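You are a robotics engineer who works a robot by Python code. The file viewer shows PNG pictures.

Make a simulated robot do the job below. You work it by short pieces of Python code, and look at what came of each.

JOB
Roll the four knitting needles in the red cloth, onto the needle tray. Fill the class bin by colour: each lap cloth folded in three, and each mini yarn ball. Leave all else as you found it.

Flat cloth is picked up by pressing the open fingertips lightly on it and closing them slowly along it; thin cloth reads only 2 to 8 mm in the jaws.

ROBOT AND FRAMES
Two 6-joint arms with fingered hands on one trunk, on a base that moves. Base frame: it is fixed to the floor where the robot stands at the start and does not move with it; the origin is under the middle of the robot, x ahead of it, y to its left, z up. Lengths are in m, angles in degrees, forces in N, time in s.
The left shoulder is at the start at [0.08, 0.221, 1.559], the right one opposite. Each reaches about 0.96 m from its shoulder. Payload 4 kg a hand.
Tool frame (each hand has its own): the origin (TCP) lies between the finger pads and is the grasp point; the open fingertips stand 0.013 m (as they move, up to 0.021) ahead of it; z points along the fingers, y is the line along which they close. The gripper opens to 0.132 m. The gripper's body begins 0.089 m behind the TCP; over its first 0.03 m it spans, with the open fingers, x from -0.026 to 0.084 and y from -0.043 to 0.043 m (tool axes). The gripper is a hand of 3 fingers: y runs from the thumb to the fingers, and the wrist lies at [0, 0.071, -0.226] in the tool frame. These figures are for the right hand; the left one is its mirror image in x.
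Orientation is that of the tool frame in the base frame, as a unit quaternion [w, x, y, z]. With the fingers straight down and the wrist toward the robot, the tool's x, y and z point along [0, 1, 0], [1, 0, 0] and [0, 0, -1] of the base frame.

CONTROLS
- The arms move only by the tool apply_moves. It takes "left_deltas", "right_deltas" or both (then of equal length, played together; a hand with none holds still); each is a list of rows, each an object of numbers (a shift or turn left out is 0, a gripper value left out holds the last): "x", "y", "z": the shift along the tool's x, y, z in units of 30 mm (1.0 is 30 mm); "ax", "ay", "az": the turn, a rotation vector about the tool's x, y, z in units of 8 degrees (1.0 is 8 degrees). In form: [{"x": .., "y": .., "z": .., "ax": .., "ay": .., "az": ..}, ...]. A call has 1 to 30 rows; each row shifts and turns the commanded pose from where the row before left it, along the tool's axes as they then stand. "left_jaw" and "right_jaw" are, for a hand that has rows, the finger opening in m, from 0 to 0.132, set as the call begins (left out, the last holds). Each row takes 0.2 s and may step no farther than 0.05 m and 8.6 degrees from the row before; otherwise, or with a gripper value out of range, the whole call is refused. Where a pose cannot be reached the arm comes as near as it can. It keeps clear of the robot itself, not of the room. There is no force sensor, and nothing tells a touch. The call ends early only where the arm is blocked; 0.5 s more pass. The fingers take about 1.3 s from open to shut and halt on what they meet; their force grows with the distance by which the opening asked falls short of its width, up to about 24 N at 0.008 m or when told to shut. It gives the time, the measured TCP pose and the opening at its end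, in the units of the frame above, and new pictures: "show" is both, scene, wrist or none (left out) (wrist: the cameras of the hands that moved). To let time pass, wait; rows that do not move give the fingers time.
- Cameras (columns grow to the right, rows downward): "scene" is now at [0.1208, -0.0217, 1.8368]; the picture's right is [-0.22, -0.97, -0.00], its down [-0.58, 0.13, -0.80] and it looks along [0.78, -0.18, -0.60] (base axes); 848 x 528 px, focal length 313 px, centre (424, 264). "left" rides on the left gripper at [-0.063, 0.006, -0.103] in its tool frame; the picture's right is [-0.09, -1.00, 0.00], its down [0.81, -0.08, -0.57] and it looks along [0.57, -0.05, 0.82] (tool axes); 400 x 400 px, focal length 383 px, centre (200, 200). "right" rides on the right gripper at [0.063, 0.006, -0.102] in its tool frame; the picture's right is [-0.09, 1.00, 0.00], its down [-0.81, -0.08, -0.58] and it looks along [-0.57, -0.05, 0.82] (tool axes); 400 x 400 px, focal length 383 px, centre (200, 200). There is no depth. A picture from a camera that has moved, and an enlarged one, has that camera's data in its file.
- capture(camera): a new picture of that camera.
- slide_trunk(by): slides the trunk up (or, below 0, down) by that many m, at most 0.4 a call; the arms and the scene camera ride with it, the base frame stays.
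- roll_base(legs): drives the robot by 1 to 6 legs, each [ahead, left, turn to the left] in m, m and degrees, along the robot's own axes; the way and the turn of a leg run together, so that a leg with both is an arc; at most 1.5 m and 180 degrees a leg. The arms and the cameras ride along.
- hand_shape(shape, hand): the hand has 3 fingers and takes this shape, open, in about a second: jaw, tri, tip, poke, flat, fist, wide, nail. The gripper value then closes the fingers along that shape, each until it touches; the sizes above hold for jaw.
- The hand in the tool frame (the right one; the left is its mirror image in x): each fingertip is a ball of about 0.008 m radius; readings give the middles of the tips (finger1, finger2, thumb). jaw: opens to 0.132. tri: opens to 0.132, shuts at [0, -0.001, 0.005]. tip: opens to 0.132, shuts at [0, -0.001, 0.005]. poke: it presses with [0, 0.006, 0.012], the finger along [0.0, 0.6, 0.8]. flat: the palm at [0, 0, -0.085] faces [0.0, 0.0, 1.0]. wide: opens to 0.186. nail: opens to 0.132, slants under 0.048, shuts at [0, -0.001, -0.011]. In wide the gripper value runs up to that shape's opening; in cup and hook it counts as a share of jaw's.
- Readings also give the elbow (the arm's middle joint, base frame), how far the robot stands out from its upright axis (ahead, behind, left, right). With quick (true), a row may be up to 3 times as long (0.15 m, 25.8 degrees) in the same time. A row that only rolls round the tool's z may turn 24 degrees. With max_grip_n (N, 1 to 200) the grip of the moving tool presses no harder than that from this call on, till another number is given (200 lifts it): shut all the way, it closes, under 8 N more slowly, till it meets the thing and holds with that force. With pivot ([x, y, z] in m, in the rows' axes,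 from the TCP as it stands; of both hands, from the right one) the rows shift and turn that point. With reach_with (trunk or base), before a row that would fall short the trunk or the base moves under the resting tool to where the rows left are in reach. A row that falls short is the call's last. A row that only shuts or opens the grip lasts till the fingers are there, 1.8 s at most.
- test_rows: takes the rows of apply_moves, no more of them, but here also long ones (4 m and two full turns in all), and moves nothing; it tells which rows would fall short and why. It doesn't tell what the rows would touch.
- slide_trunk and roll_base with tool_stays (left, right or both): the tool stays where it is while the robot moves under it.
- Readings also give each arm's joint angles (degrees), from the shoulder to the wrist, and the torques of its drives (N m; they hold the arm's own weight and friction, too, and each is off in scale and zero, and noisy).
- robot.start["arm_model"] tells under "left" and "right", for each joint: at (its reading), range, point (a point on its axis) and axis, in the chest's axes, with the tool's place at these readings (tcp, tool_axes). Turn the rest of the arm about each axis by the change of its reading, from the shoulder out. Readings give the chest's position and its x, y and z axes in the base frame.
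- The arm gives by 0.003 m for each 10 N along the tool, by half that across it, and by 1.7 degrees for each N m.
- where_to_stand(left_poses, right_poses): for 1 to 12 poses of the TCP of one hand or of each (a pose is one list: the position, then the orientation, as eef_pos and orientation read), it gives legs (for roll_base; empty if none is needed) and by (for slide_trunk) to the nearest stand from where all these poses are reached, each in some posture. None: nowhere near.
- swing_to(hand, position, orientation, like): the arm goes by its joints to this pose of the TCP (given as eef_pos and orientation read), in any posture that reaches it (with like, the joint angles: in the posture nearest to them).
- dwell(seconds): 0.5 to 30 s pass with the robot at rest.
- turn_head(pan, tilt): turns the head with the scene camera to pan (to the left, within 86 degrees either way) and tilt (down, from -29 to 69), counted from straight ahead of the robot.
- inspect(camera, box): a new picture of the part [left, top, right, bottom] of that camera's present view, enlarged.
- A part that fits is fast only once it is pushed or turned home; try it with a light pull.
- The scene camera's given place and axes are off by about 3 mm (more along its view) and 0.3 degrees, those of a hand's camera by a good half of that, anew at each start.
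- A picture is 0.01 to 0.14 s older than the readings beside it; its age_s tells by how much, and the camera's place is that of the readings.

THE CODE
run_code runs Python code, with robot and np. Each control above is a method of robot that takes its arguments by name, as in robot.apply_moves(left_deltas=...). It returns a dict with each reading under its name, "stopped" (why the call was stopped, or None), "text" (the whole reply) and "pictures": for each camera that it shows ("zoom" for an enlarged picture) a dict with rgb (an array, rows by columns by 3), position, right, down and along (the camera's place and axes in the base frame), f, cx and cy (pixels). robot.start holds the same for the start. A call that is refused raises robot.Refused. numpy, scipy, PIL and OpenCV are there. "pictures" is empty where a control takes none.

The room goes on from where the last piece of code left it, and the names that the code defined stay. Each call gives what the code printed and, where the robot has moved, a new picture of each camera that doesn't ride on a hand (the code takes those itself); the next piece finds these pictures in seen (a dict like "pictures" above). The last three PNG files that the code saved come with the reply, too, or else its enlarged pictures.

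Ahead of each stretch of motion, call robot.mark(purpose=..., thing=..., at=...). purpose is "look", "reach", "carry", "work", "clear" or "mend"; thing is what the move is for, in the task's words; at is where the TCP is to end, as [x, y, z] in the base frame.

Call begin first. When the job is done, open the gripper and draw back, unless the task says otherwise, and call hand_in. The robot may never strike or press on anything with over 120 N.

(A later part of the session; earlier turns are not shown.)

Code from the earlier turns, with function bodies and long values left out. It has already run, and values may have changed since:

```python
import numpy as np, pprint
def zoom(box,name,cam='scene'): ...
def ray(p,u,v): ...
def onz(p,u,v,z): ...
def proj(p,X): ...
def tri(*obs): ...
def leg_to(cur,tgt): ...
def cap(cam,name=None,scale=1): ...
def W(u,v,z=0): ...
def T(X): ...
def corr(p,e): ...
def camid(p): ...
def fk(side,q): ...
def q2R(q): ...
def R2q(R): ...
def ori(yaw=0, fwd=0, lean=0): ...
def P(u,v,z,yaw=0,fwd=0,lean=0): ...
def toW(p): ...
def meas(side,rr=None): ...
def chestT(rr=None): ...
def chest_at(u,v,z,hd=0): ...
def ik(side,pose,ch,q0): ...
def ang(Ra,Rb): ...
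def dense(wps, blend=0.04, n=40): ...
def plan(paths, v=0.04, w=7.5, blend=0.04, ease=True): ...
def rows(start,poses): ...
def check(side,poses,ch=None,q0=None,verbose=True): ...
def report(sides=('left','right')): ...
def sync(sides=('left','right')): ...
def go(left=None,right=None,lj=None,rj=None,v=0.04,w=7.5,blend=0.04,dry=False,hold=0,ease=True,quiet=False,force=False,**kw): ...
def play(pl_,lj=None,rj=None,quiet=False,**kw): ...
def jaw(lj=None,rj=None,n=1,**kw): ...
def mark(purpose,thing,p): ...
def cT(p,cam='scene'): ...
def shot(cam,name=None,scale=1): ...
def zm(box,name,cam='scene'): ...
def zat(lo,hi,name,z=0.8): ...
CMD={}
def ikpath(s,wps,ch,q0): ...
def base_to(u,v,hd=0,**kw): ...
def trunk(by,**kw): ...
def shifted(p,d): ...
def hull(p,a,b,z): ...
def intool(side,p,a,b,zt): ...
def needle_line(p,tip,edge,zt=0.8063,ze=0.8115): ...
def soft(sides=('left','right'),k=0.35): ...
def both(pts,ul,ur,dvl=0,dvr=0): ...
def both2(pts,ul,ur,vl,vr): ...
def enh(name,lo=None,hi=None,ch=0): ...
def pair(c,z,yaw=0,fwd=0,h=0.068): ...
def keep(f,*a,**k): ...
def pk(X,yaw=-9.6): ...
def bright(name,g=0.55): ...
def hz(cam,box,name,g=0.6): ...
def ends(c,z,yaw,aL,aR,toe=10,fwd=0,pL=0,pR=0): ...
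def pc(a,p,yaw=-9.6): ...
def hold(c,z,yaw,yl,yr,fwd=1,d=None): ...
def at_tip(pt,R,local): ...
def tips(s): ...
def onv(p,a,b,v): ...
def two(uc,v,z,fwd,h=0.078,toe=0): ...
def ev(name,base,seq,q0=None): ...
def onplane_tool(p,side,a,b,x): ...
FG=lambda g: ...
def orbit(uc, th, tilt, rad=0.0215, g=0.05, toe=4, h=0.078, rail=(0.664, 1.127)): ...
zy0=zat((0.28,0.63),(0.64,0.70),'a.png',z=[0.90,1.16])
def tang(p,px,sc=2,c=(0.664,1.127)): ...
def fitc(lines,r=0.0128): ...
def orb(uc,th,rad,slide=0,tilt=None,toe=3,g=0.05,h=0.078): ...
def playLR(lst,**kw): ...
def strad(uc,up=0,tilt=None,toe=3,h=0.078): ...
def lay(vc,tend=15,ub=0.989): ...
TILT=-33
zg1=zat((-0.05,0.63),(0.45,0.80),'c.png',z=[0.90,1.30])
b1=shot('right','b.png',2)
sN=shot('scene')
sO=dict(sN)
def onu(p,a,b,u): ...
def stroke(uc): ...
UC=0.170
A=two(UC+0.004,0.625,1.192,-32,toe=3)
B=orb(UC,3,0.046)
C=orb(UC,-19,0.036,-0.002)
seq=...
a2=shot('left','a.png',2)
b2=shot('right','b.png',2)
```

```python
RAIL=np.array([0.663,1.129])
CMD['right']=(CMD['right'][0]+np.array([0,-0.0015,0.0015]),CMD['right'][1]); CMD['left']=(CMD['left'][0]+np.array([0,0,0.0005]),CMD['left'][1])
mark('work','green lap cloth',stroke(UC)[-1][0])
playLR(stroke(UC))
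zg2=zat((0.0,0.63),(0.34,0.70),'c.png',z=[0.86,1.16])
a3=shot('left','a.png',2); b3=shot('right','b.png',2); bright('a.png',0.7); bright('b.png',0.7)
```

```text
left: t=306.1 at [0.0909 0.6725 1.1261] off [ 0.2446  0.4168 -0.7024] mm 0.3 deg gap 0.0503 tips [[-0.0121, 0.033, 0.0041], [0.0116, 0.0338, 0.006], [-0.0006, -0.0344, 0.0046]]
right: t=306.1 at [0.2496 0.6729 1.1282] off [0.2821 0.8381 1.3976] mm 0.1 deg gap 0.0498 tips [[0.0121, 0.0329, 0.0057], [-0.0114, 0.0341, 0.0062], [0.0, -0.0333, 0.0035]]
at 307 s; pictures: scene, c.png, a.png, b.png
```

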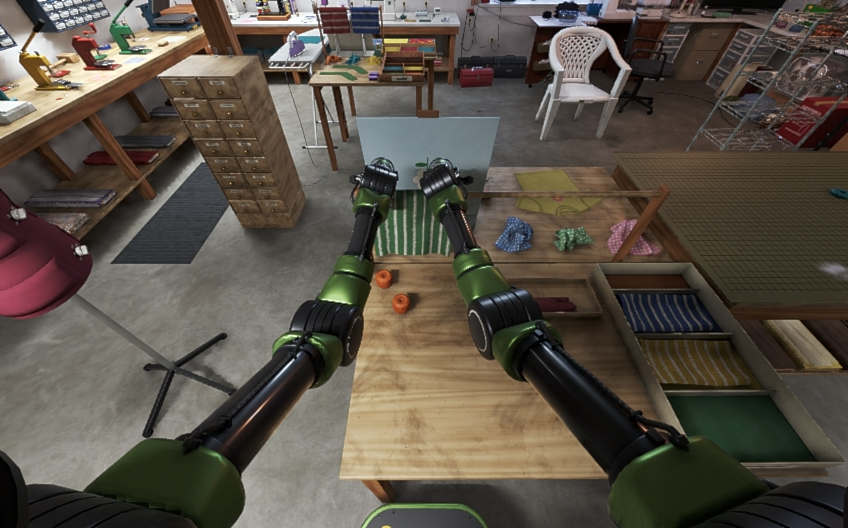

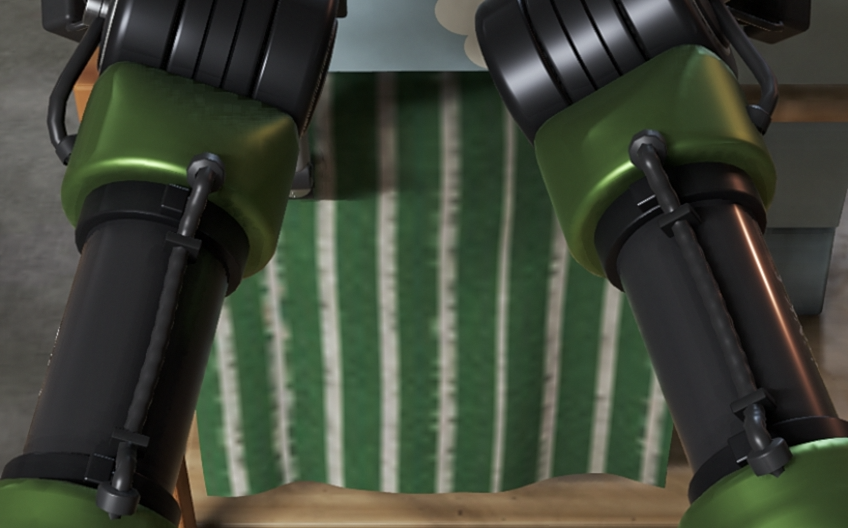

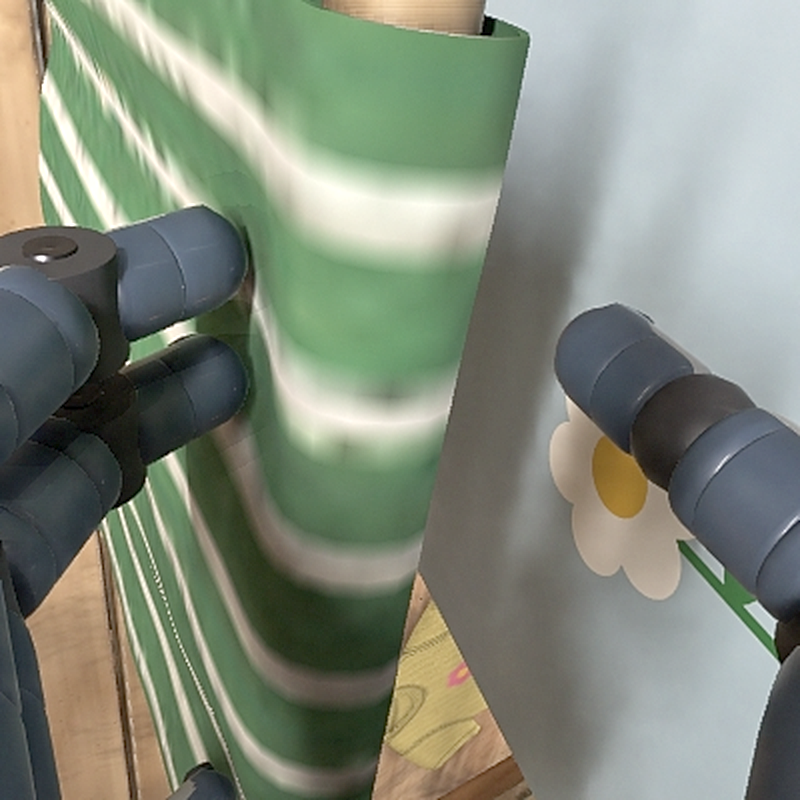

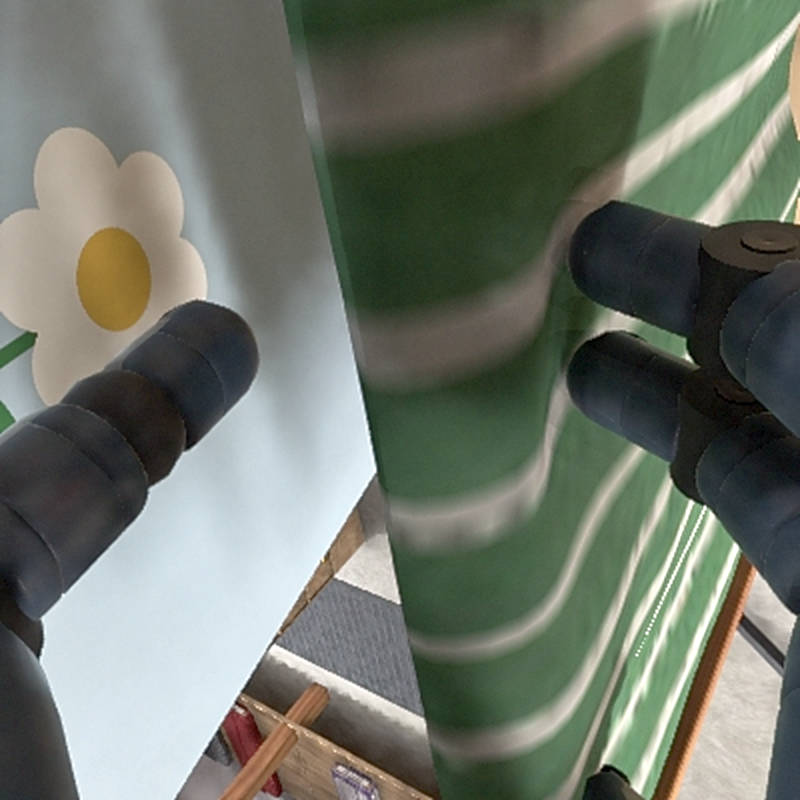

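```python
print([onv(zg2,a,b,0.648).round(3) for a,b in [(208,495),(300,482),(440,492),(590,473),(664,487)]])
mark('reach','green lap cloth',strad(UC,0.023)[0])
playLR([orb(UC,132,0.032)]+[strad(UC,-0.0015)]*7+[strad(UC,x) for x in [0.002,0.0055,0.0085,0.011,0.013,0.015,0.0165,0.018,0.0195,0.021,0.023]],lj=0,rj=0,max_grip_n=6)
a3=shot('left','a.png',2); b3=shot('right','b.png',2); bright('a.png',0.7); bright('b.png',0.7)
```

```text
[array([0.035, 0.648, 0.871]), array([0.089, 0.648, 0.882]), array([0.168, 0.648, 0.874]), array([0.253, 0.648, 0.89 ]), array([0.295, 0.648, 0.878])]
left: t=312.1 at [0.0931 0.647  1.1509] off [ 0.2858 -0.7986 -1.5828] mm 0.3 deg gap 0.0072 tips [[-0.0118, 0.0077, 0.0038], [0.0122, 0.0081, 0.0043], [-0.0004, -0.0085, 0.002]]
right: t=312.1 at [0.2482 0.6491 1.1521] off [ 1.0226  1.3015 -0.3828] mm 0.2 deg gap 0.0049 tips [[0.0119, 0.0059, 0.0037], [-0.0112, 0.0062, 0.0038], [-0.0001, -0.0082, 0.0018]]
at 313 s; pictures: scene, a.png, b.png
```

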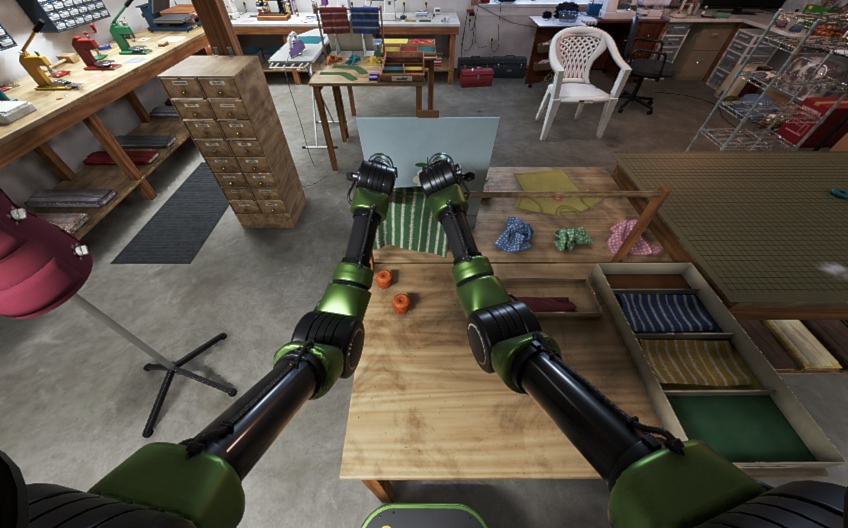

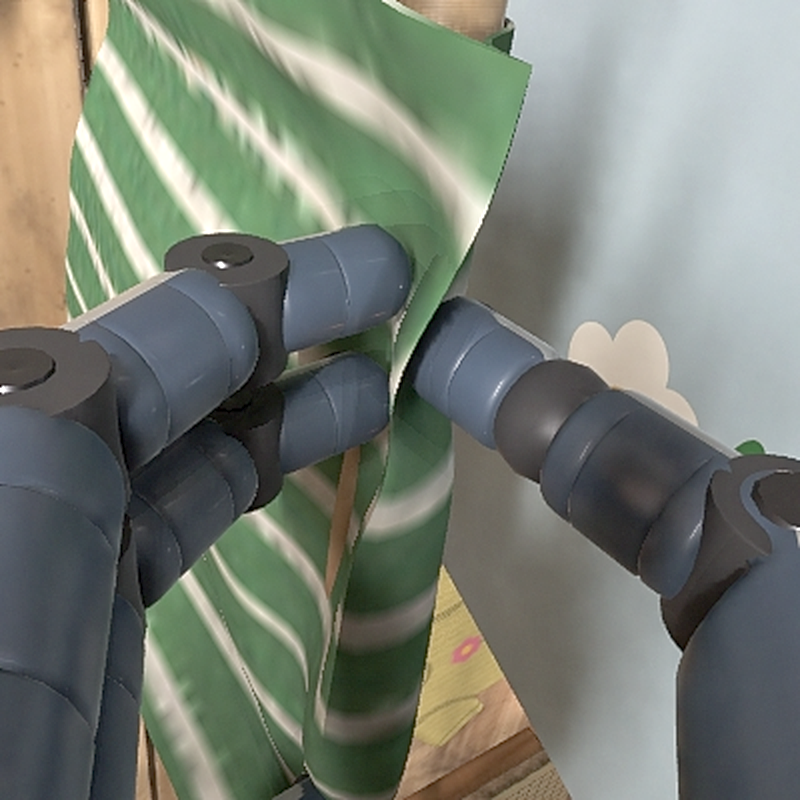

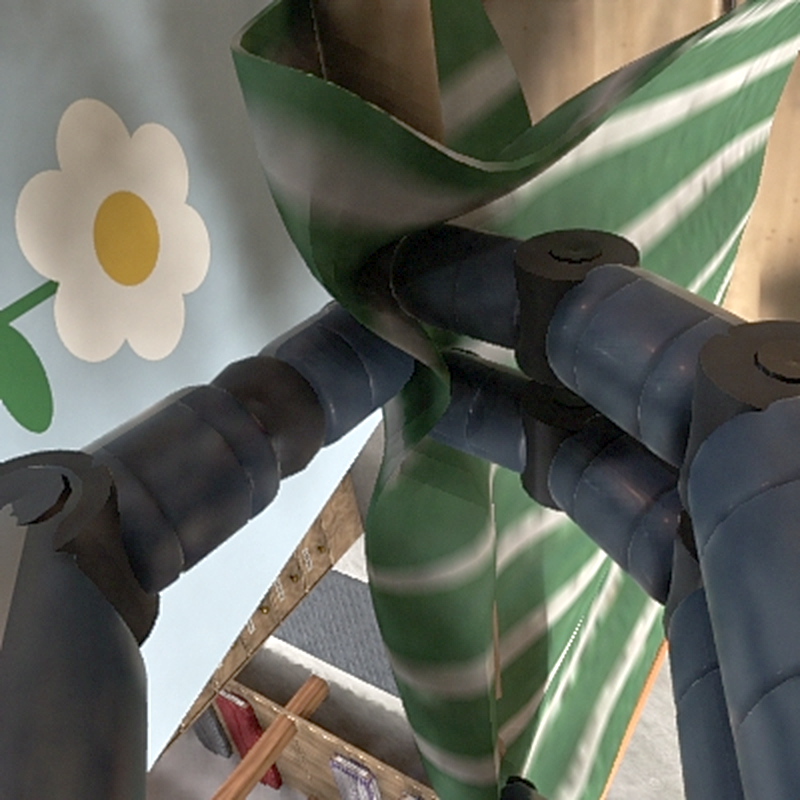

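```python
mark('carry','green lap cloth',(np.array([0.91,0.155,0.833]),))
A=two(UC+0.002,0.624,1.188,-30,toe=3)
go(left=[A[0]],right=[A[1]],v=0.015)
a3=shot('left','a.png',2); b3=shot('right','b.png',2); bright('a.png',0.7); bright('b.png',0.7)
zg3=zat((0.0,0.60),(0.34,0.70),'c.png',z=[0.88,1.20])
```

```text
left: n=4 margin 6 at [ -11.   48.    0.   74.  -16.  -54. -166.] err 0.0001 jump 3 end [ -11.   48.    0.   74.  -16.  -54. -166.]
  right: n=4 margin 14 at [ -17.   51.    0.   68.  -24.  -53. -158.] err 0.0001 jump 3 end [ -17.   51.    0.   68.  -24.  -53. -158.]
left: t=313.8 at [0.0934 0.6239 1.1871] off [-0.5614 -0.077  -0.9   ] mm 0.2 deg gap 0.0072 tips [[-0.0118, 0.0077, 0.0038], [0.0122, 0.0081, 0.0043], [-0.0004, -0.0085, 0.002]]
right: t=313.8 at [0.251  0.6247 1.1868] off [ 1.0241  0.688  -1.2   ] mm 0.3 deg gap 0.005 tips [[0.0119, 0.0059, 0.0037], [-0.012, 0.0066, 0.0041], [-0.0001, -0.0082, 0.0018]]
at 316 s; pictures: scene, a.png, b.png, c.png
```

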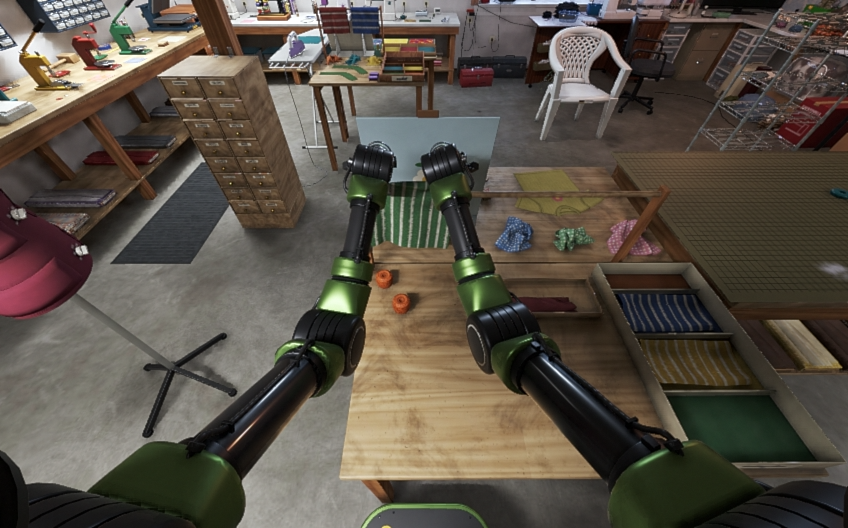

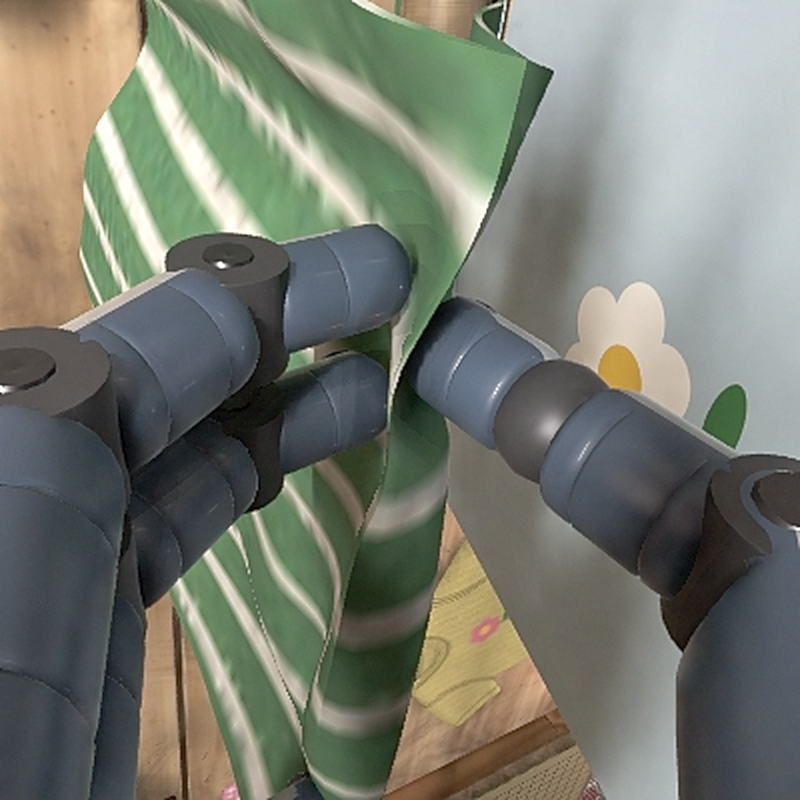

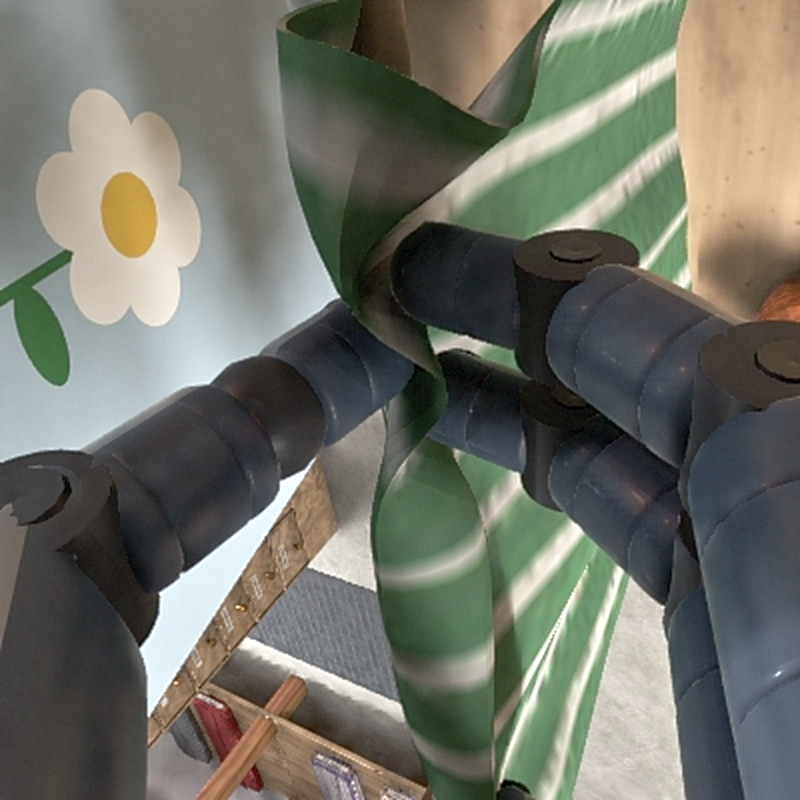

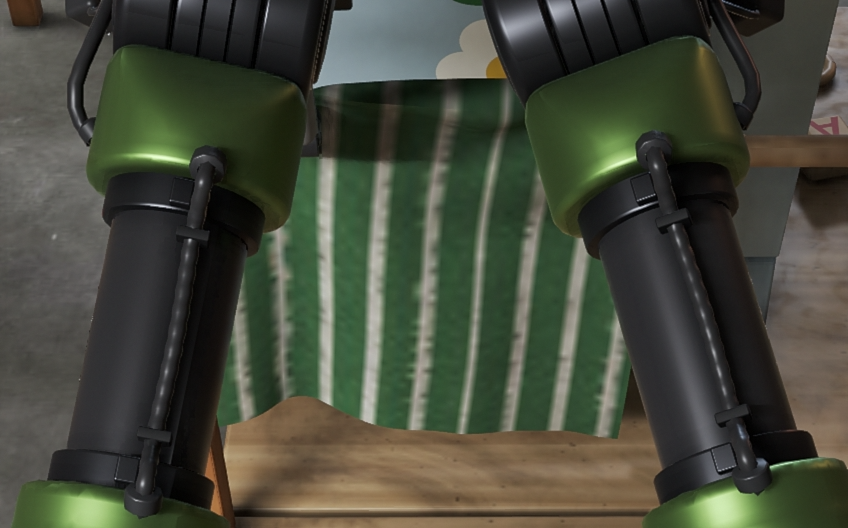

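```python
B=two(UC+0.012,0.53,1.19,-23,toe=4); C=two(0.208,0.285,1.155,-10,toe=5)
go(left=[B[0],C[0]],right=[B[1],C[1]],v=[0.022,0.032],blend=0.03)
a3=shot('left','a.png',2); b3=shot('right','b.png',2); bright('a.png',0.7); bright('b.png',0.7)
zg4=zat((0.03,0.24),(0.38,0.33),'c.png',z=[0.86,1.19])
```

```text
left: n=14 margin 5 at [ -15.   36.    0.  103.  -17.  -81. -167.] err 0.0002 jump 5 end [ -25.   21.    0.  131.  -23. -105. -166.]
  right: n=14 margin 6 at [ -25.   21.    0.  131.  -23. -104. -166.] err 0.0001 jump 6 end [ -25.   21.    0.  131.  -23. -104. -166.]
left: t=318.9 at [0.1298 0.2861 1.1549] off [-0.2149  1.1488 -0.1   ] mm 0.3 deg gap 0.0072 tips [[-0.0118, 0.0077, 0.0038], [0.0122, 0.0081, 0.0043], [-0.0004, -0.0085, 0.002]]
right: t=318.9 at [0.2895 0.2858 1.1526] off [ 3.5446  0.8166 -2.4   ] mm 0.3 deg gap 0.0051 tips [[0.0119, 0.0059, 0.0037], [-0.012, 0.0066, 0.0041], [-0.0001, -0.0082, 0.0018]]
at 321 s; pictures: scene, a.png, b.png, c.png
```

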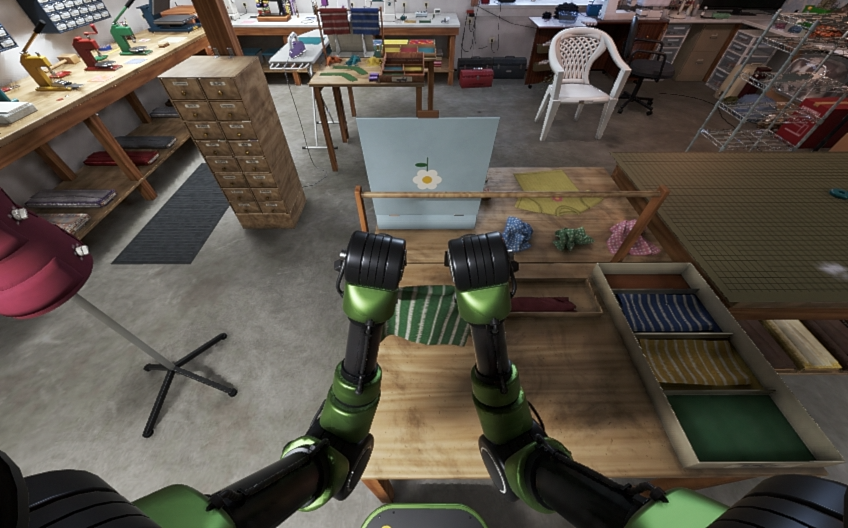

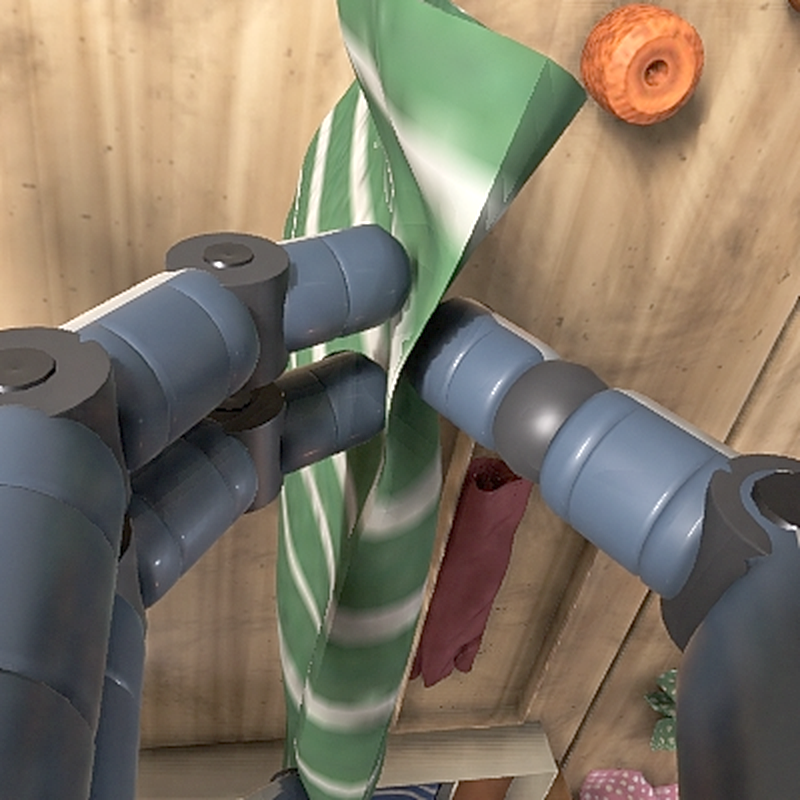

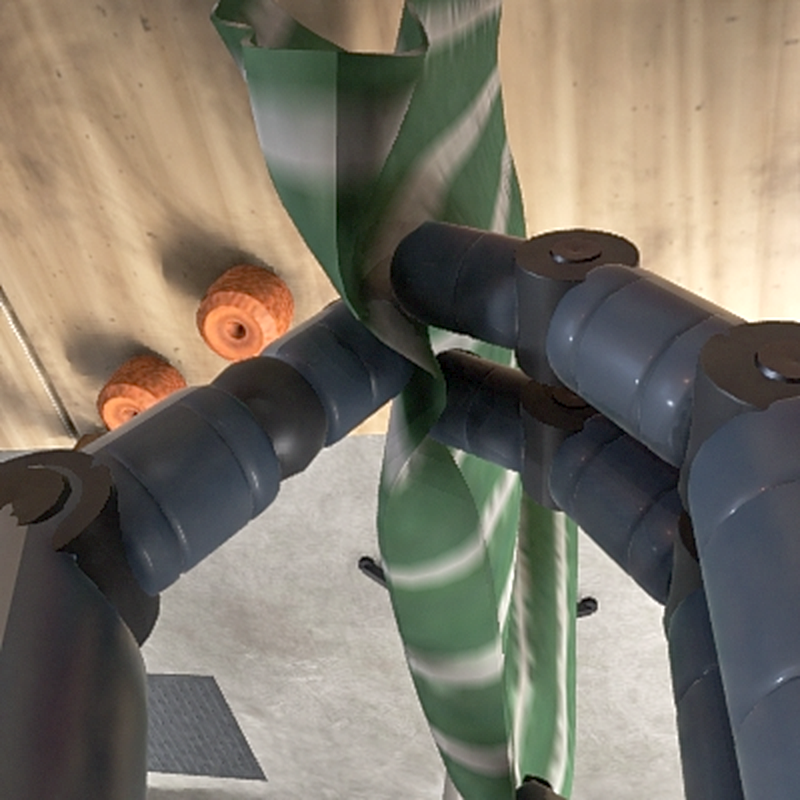

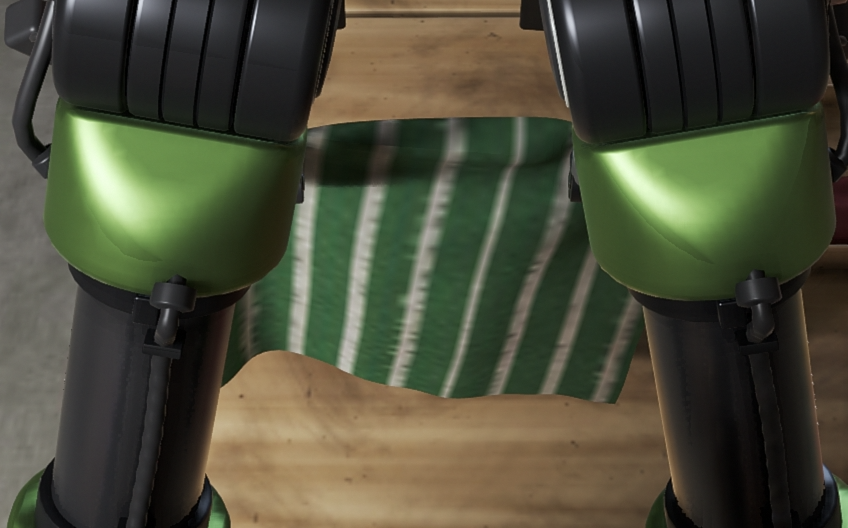

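```python
a3=shot('left','a.png',2); b3=shot('right','b.png',2); bright('a.png',0.7); bright('b.png',0.7)
zg4=zat((0.03,0.24),(0.38,0.33),'c.png',z=[0.86,1.19]); bright('c.png',0.7)
```

```text
at 321 s; pictures: a.png, b.png, c.png
```

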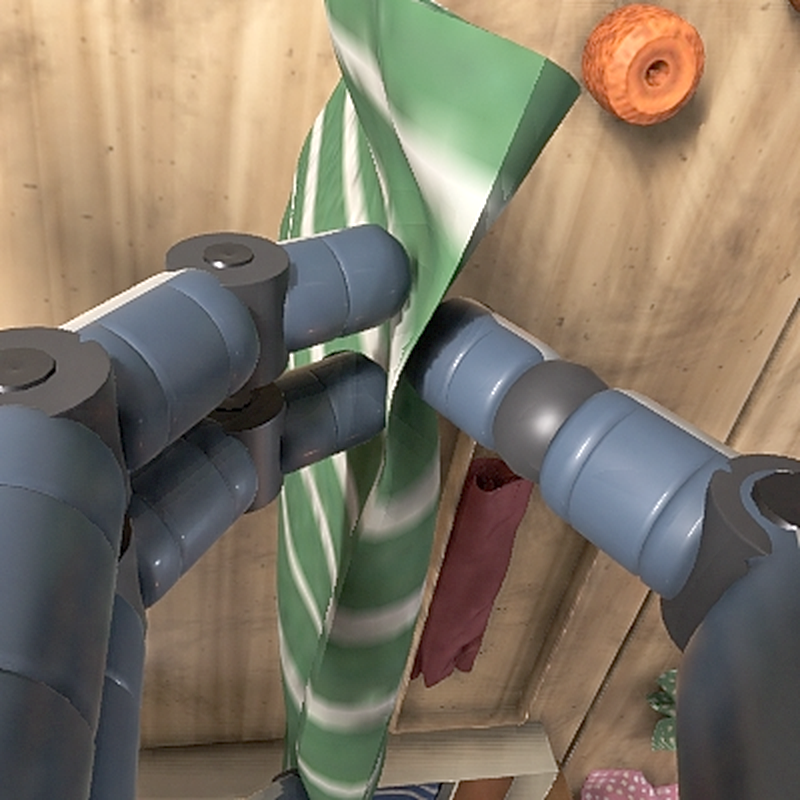

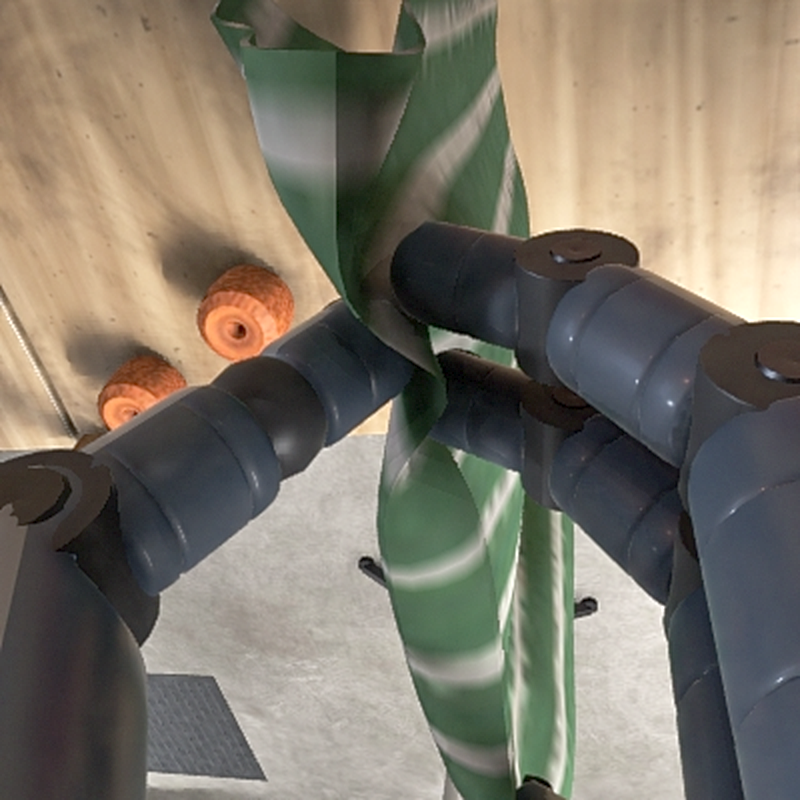

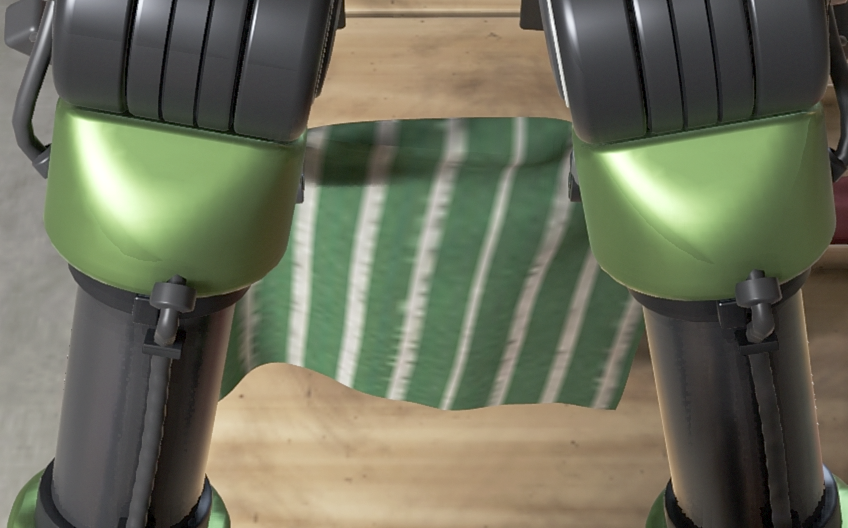

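```python
for nm,pz,p,ph in [('s3',(295,365),a3,(347,85)),('s4',(344,383),a3,(320,120)),('s5',(395,399),a3,(292,190)),('s8',(547,404),b3,(497,72)),('s7',(495,405),b3,(511,150)),('s9',(599,408),b3,(494,3))]:
    print(nm,tri((zg4,*pz),(p,ph[0]/2,ph[1]/2)))
print('top',[onv(zg4,a,b,0.29).round(3) for a,b in [(317,130),(387,122),(457,118),(522,117)]])
print('hem at z .912',[onz(zg4,a,b,0.912).round(3) for a,b in [(220,400),(253,368),(295,365),(344,383),(395,399),(445,410),(495,405),(547,404),(599,408),(615,409)]])
print('ball A',tri((a3,657/2,69/2),(b3,237/2,329/2)))
```

```text
s3 (array([0.135 , 0.3007, 0.9318]), [0.0056, 0.0056])
s4 (array([0.1587, 0.2966, 0.9125]), [0.0012, 0.0012])
s5 (array([0.1893, 0.2863, 0.915 ]), [0.0025, 0.0025])
s8 (array([0.2749, 0.2902, 0.8988]), [0.0006, 0.0006])
s7 (array([0.2437, 0.2863, 0.9064]), [0.0015, 0.0015])
s9 (array([0.3034, 0.2876, 0.9008]), [0.0021, 0.0021])
top [array([0.156, 0.29 , 1.156]), array([0.187, 0.29 , 1.162]), array([0.219, 0.29 , 1.165]), array([0.248, 0.29 , 1.166])]
hem at z .912 [array([0.087, 0.285, 0.912]), array([0.105, 0.306, 0.912]), array([0.129, 0.308, 0.912]), array([0.158, 0.296, 0.912]), array([0.187, 0.286, 0.912]), array([0.216, 0.279, 0.912]), array([0.245, 0.282, 0.912]), array([0.274, 0.283, 0.912]), array([0.304, 0.28 , 0.912]), array([0.313, 0.28 , 0.912])]
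ball A (array([0.1281, 0.4832, 0.8421]), [0.0009, 0.0009])
at 321 s; pictures: none, as the robot has not moved
```

```python
UC=0.200
def lr(vl,zl,vr,zr,t,toe=4,h=0.0775): return (P(UC-h,vl,zl,-180+toe,t),P(UC+h,vr,zr,180-toe,t))
m1=lr(0.56,1.285,0.56,1.303,-27); m2=lr(0.705,1.300,0.708,1.318,-33)
m3=lr(0.686,1.235,0.691,1.253,-33); m4=lr(0.682,1.190,0.694,1.204,-33); m5=lr(0.686,1.169,0.706,1.174,-33)
go(left=[m[0] for m in (m1,m2,m3,m4,m5)],right=[m[1] for m in (m1,m2,m3,m4,m5)],v=0.03,dry=True)
mark('mend','green lap cloth',m5[0])
go(left=[m1[0],m2[0]],right=[m1[1],m2[1]],v=[0.035,0.025],blend=0.06)
a3=shot('left','a.png',2); b3=shot('right','b.png',2); bright('a.png',0.7); bright('b.png',0.7)
zg5=zat((0.02,0.62),(0.38,0.72),'c.png',z=[1.0,1.33]); bright('c.png',0.7)
```

```text
left: n=21 margin 4 at [ -18.   40.    0.  107.  -19.  -89. -168.] err 0.0002 jump 9 end [ -13.   58.    0.   50.  -26.  -38. -154.]
  right: n=21 margin 4 at [ -20.   38.    0.  111.  -20.  -92. -168.] err 0.0001 jump 10 end [ -14.   65.    0.   35.  -32.  -33. -147.]
  left: n=16 margin 4 at [ -18.   40.    0.  107.  -19.  -89. -168.] err 0.0000 jump 9 end [ -12.   72.    0.   43.  -22.  -45. -159.]
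  right: n=16 margin 4 at [ -20.   38.    0.  111.  -20.  -93. -168.] err 0.0000 jump 11 end [ -14.   76.    0.   37.  -24.  -44. -157.]
left: t=325.8 at [0.1236 0.7051 1.2993] off [ 1.1456  0.1414 -0.7   ] mm 0.2 deg gap 0.0072 tips [[-0.0118, 0.0077, 0.0038], [0.0122, 0.0081, 0.0043], [-0.0004, -0.0085, 0.002]]
right: t=325.8 at [0.278  0.7097 1.3177] off [ 0.5     1.6668 -0.3   ] mm 0.4 deg gap 0.0051 tips [[0.0119, 0.0059, 0.0037], [-0.0121, 0.0071, 0.004], [-0.0001, -0.0082, 0.0018]]
at 326 s; pictures: scene, a.png, b.png, c.png
```

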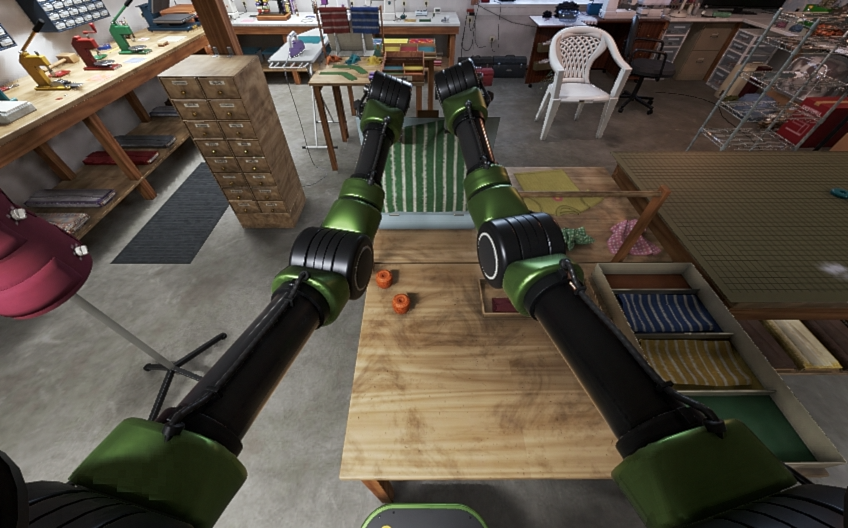

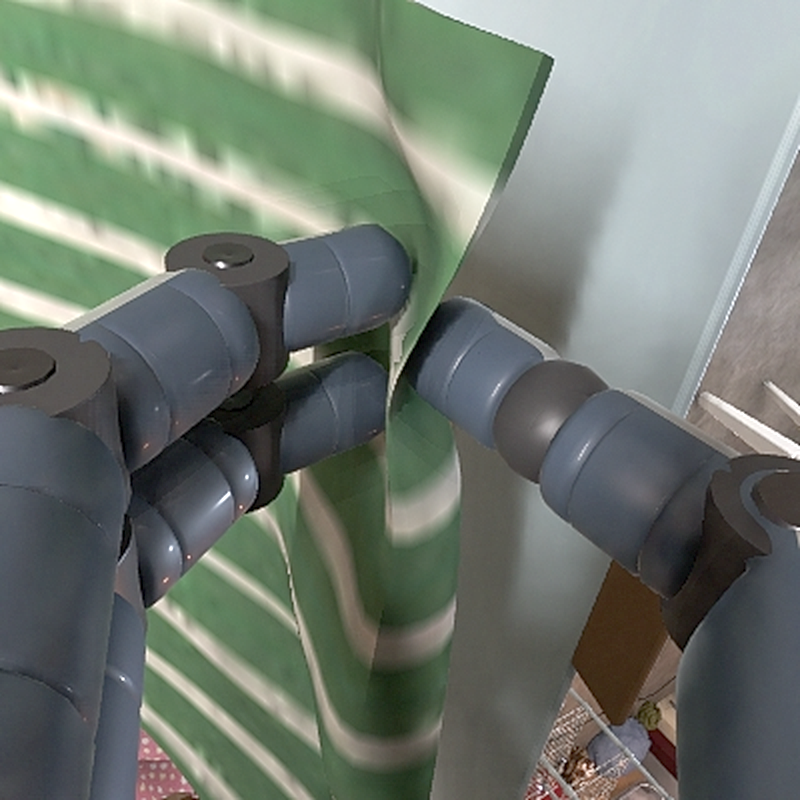

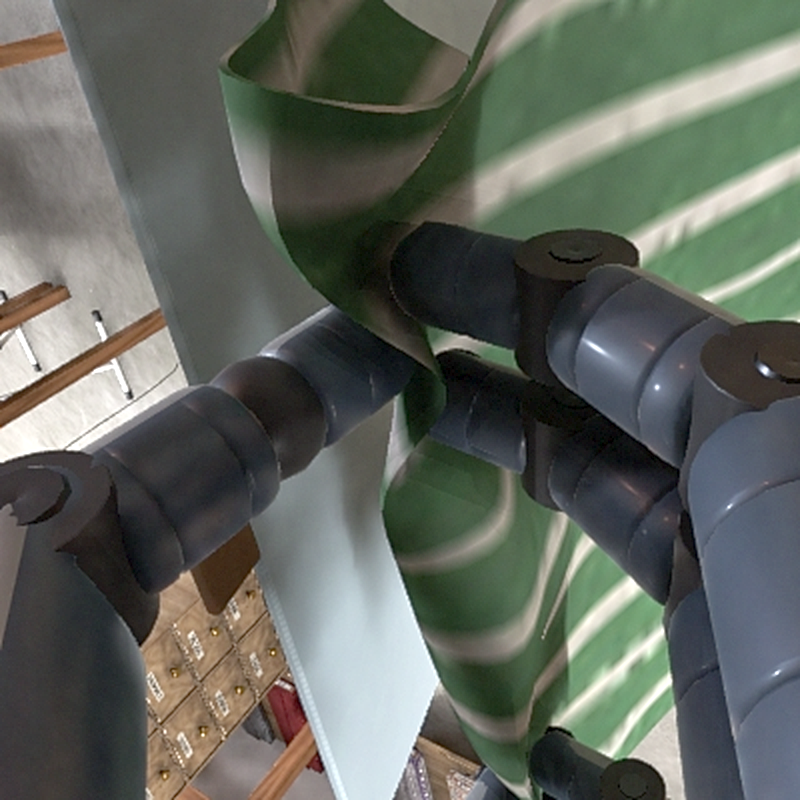

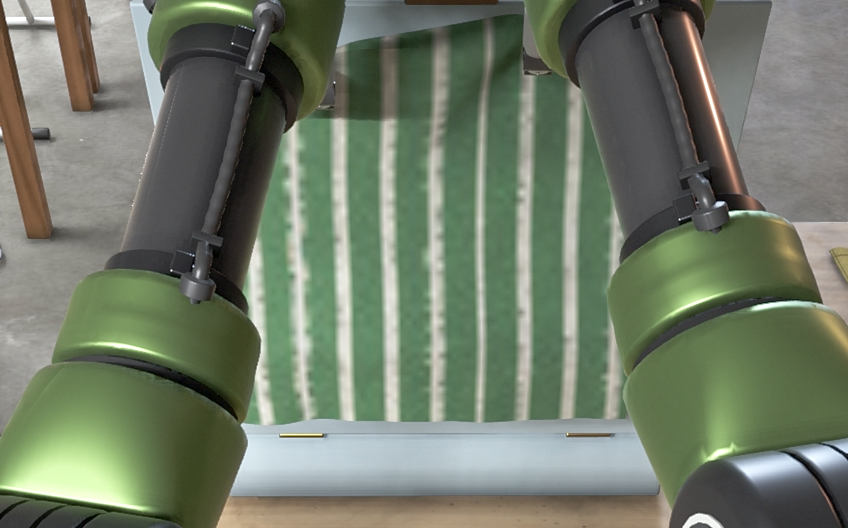

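```python
go(left=[m3[0],m4[0],m5[0]],right=[m3[1],m4[1],m5[1]],v=[0.022,0.02,0.012],blend=0.015)
a3=shot('left','a.png',2); b3=shot('right','b.png',2); bright('a.png',0.7); bright('b.png',0.7)
zg5=zat((0.02,0.62),(0.38,0.70),'c.png',z=[0.88,1.19]); bright('c.png',0.7)
```

```text
left: n=10 margin 13 at [ -12.   70.    0.   47.  -22.  -46. -159.] err 0.0001 jump 3 end [ -13.   57.    0.   51.  -26.  -39. -154.]
  right: n=10 margin 14 at [ -14.   73.    0.   42.  -24.  -46. -158.] err 0.0001 jump 3 end [ -14.   64.    0.   38.  -31.  -34. -148.]
left: t=328.9 at [0.1212 0.6857 1.1689] off [-1.3475 -0.2997 -0.1   ] mm 0.2 deg gap 0.0072 tips [[-0.0118, 0.0077, 0.0038], [0.0122, 0.0081, 0.0043], [-0.0004, -0.0085, 0.002]]
right: t=328.9 at [0.2782 0.7056 1.1723] off [ 0.6649 -0.3907 -1.7   ] mm 0.4 deg gap 0.0051 tips [[0.0119, 0.0059, 0.0037], [-0.0121, 0.0071, 0.004], [-0.0001, -0.0082, 0.0018]]
at 330 s; pictures: scene, a.png, b.png, c.png
```

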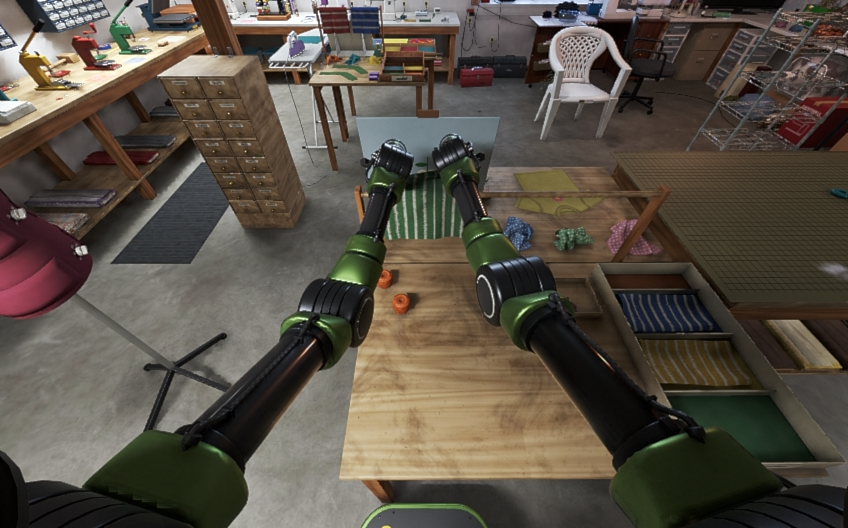

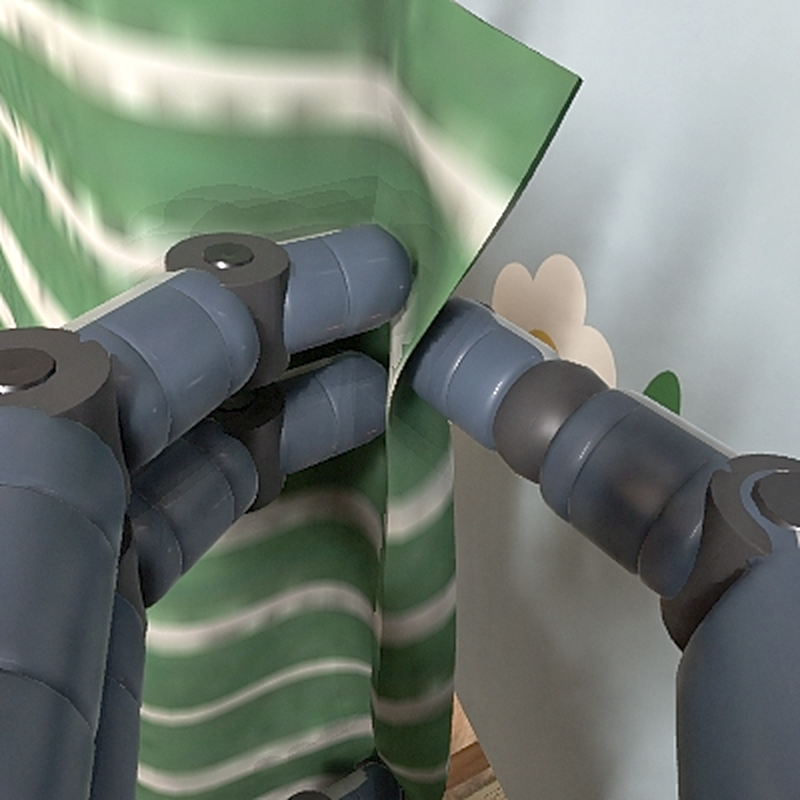

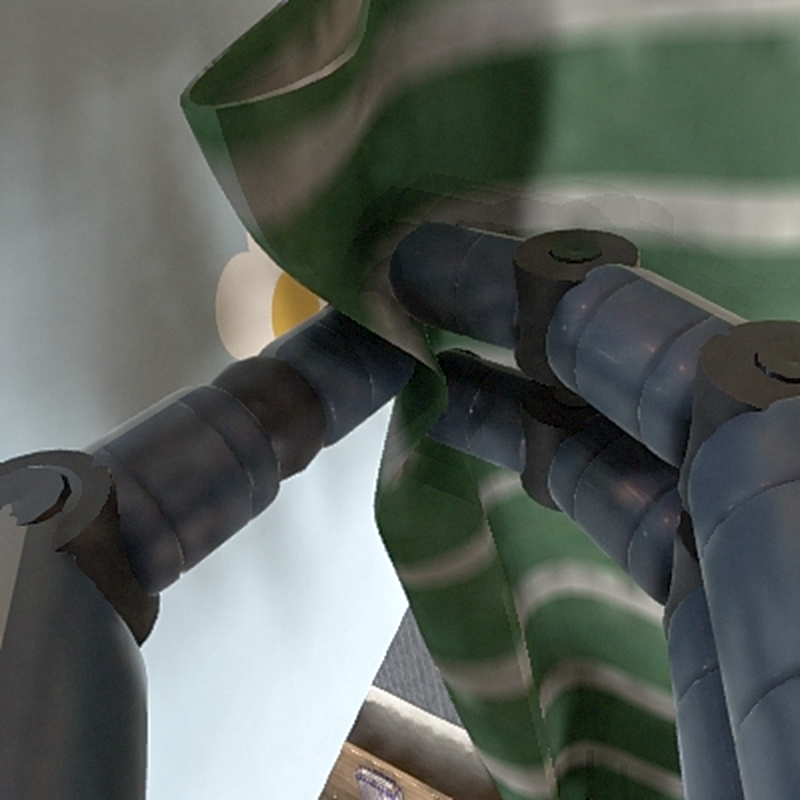

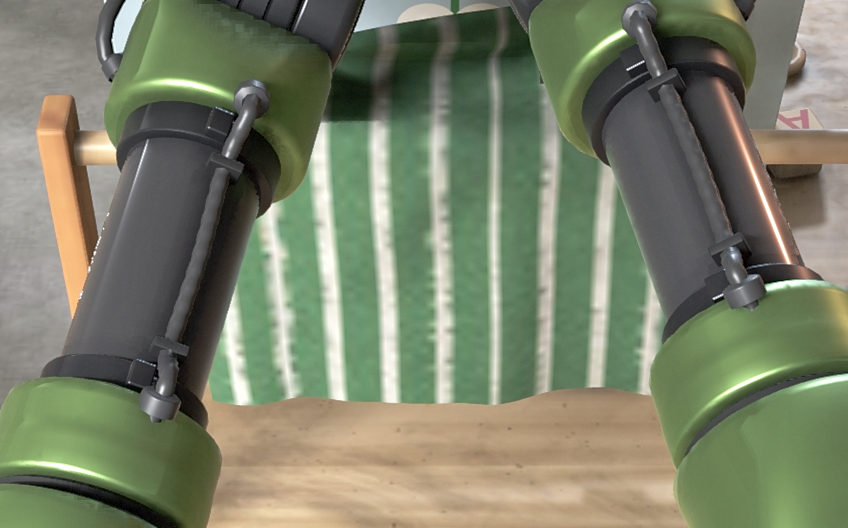

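```python
print('hem',[onv(zg5,a,b,0.648).round(3) for a,b in [(235,404),(300,397),(400,404),(495,404),(590,388),(650,394)]])
C=orb(UC,-19,0.038,-0.002)
mid=lr(0.698,1.181,0.707,1.182,-33,toe=3.5)
playLR([mid,C],lj=0.018,rj=0.018,max_grip_n=200,quiet=True)
playLR([C,C],lj=0.05,rj=0.05)
a3=shot('left','a.png',2); b3=shot('right','b.png',2); bright('a.png',0.7); bright('b.png',0.7)
zg6=zat((0.02,0.62),(0.38,0.70),'c.png',z=[0.88,1.19]); bright('c.png',0.7)
```

```text
hem [array([0.088, 0.648, 0.96 ]), array([0.126, 0.648, 0.966]), array([0.184, 0.648, 0.96 ]), array([0.24 , 0.648, 0.961]), array([0.294, 0.648, 0.973]), array([0.329, 0.648, 0.969])]
left: t=331.5 at [0.1201 0.7016 1.1858] off [-0.5511 -0.6081 -0.645 ] mm 0.1 deg gap 0.0502 tips [[-0.0126, 0.0332, 0.0056], [0.0125, 0.0327, 0.0049], [-0.0007, -0.0344, 0.0049]]
right: t=331.5 at [0.2801 0.7025 1.1856] off [ 0.7684  0.3484 -0.845 ] mm 0.1 deg gap 0.0502 tips [[0.0127, 0.0332, 0.0052], [-0.0123, 0.0335, 0.0041], [-0.0001, -0.0338, 0.0044]]
at 333 s; pictures: scene, a.png, b.png, c.png
```

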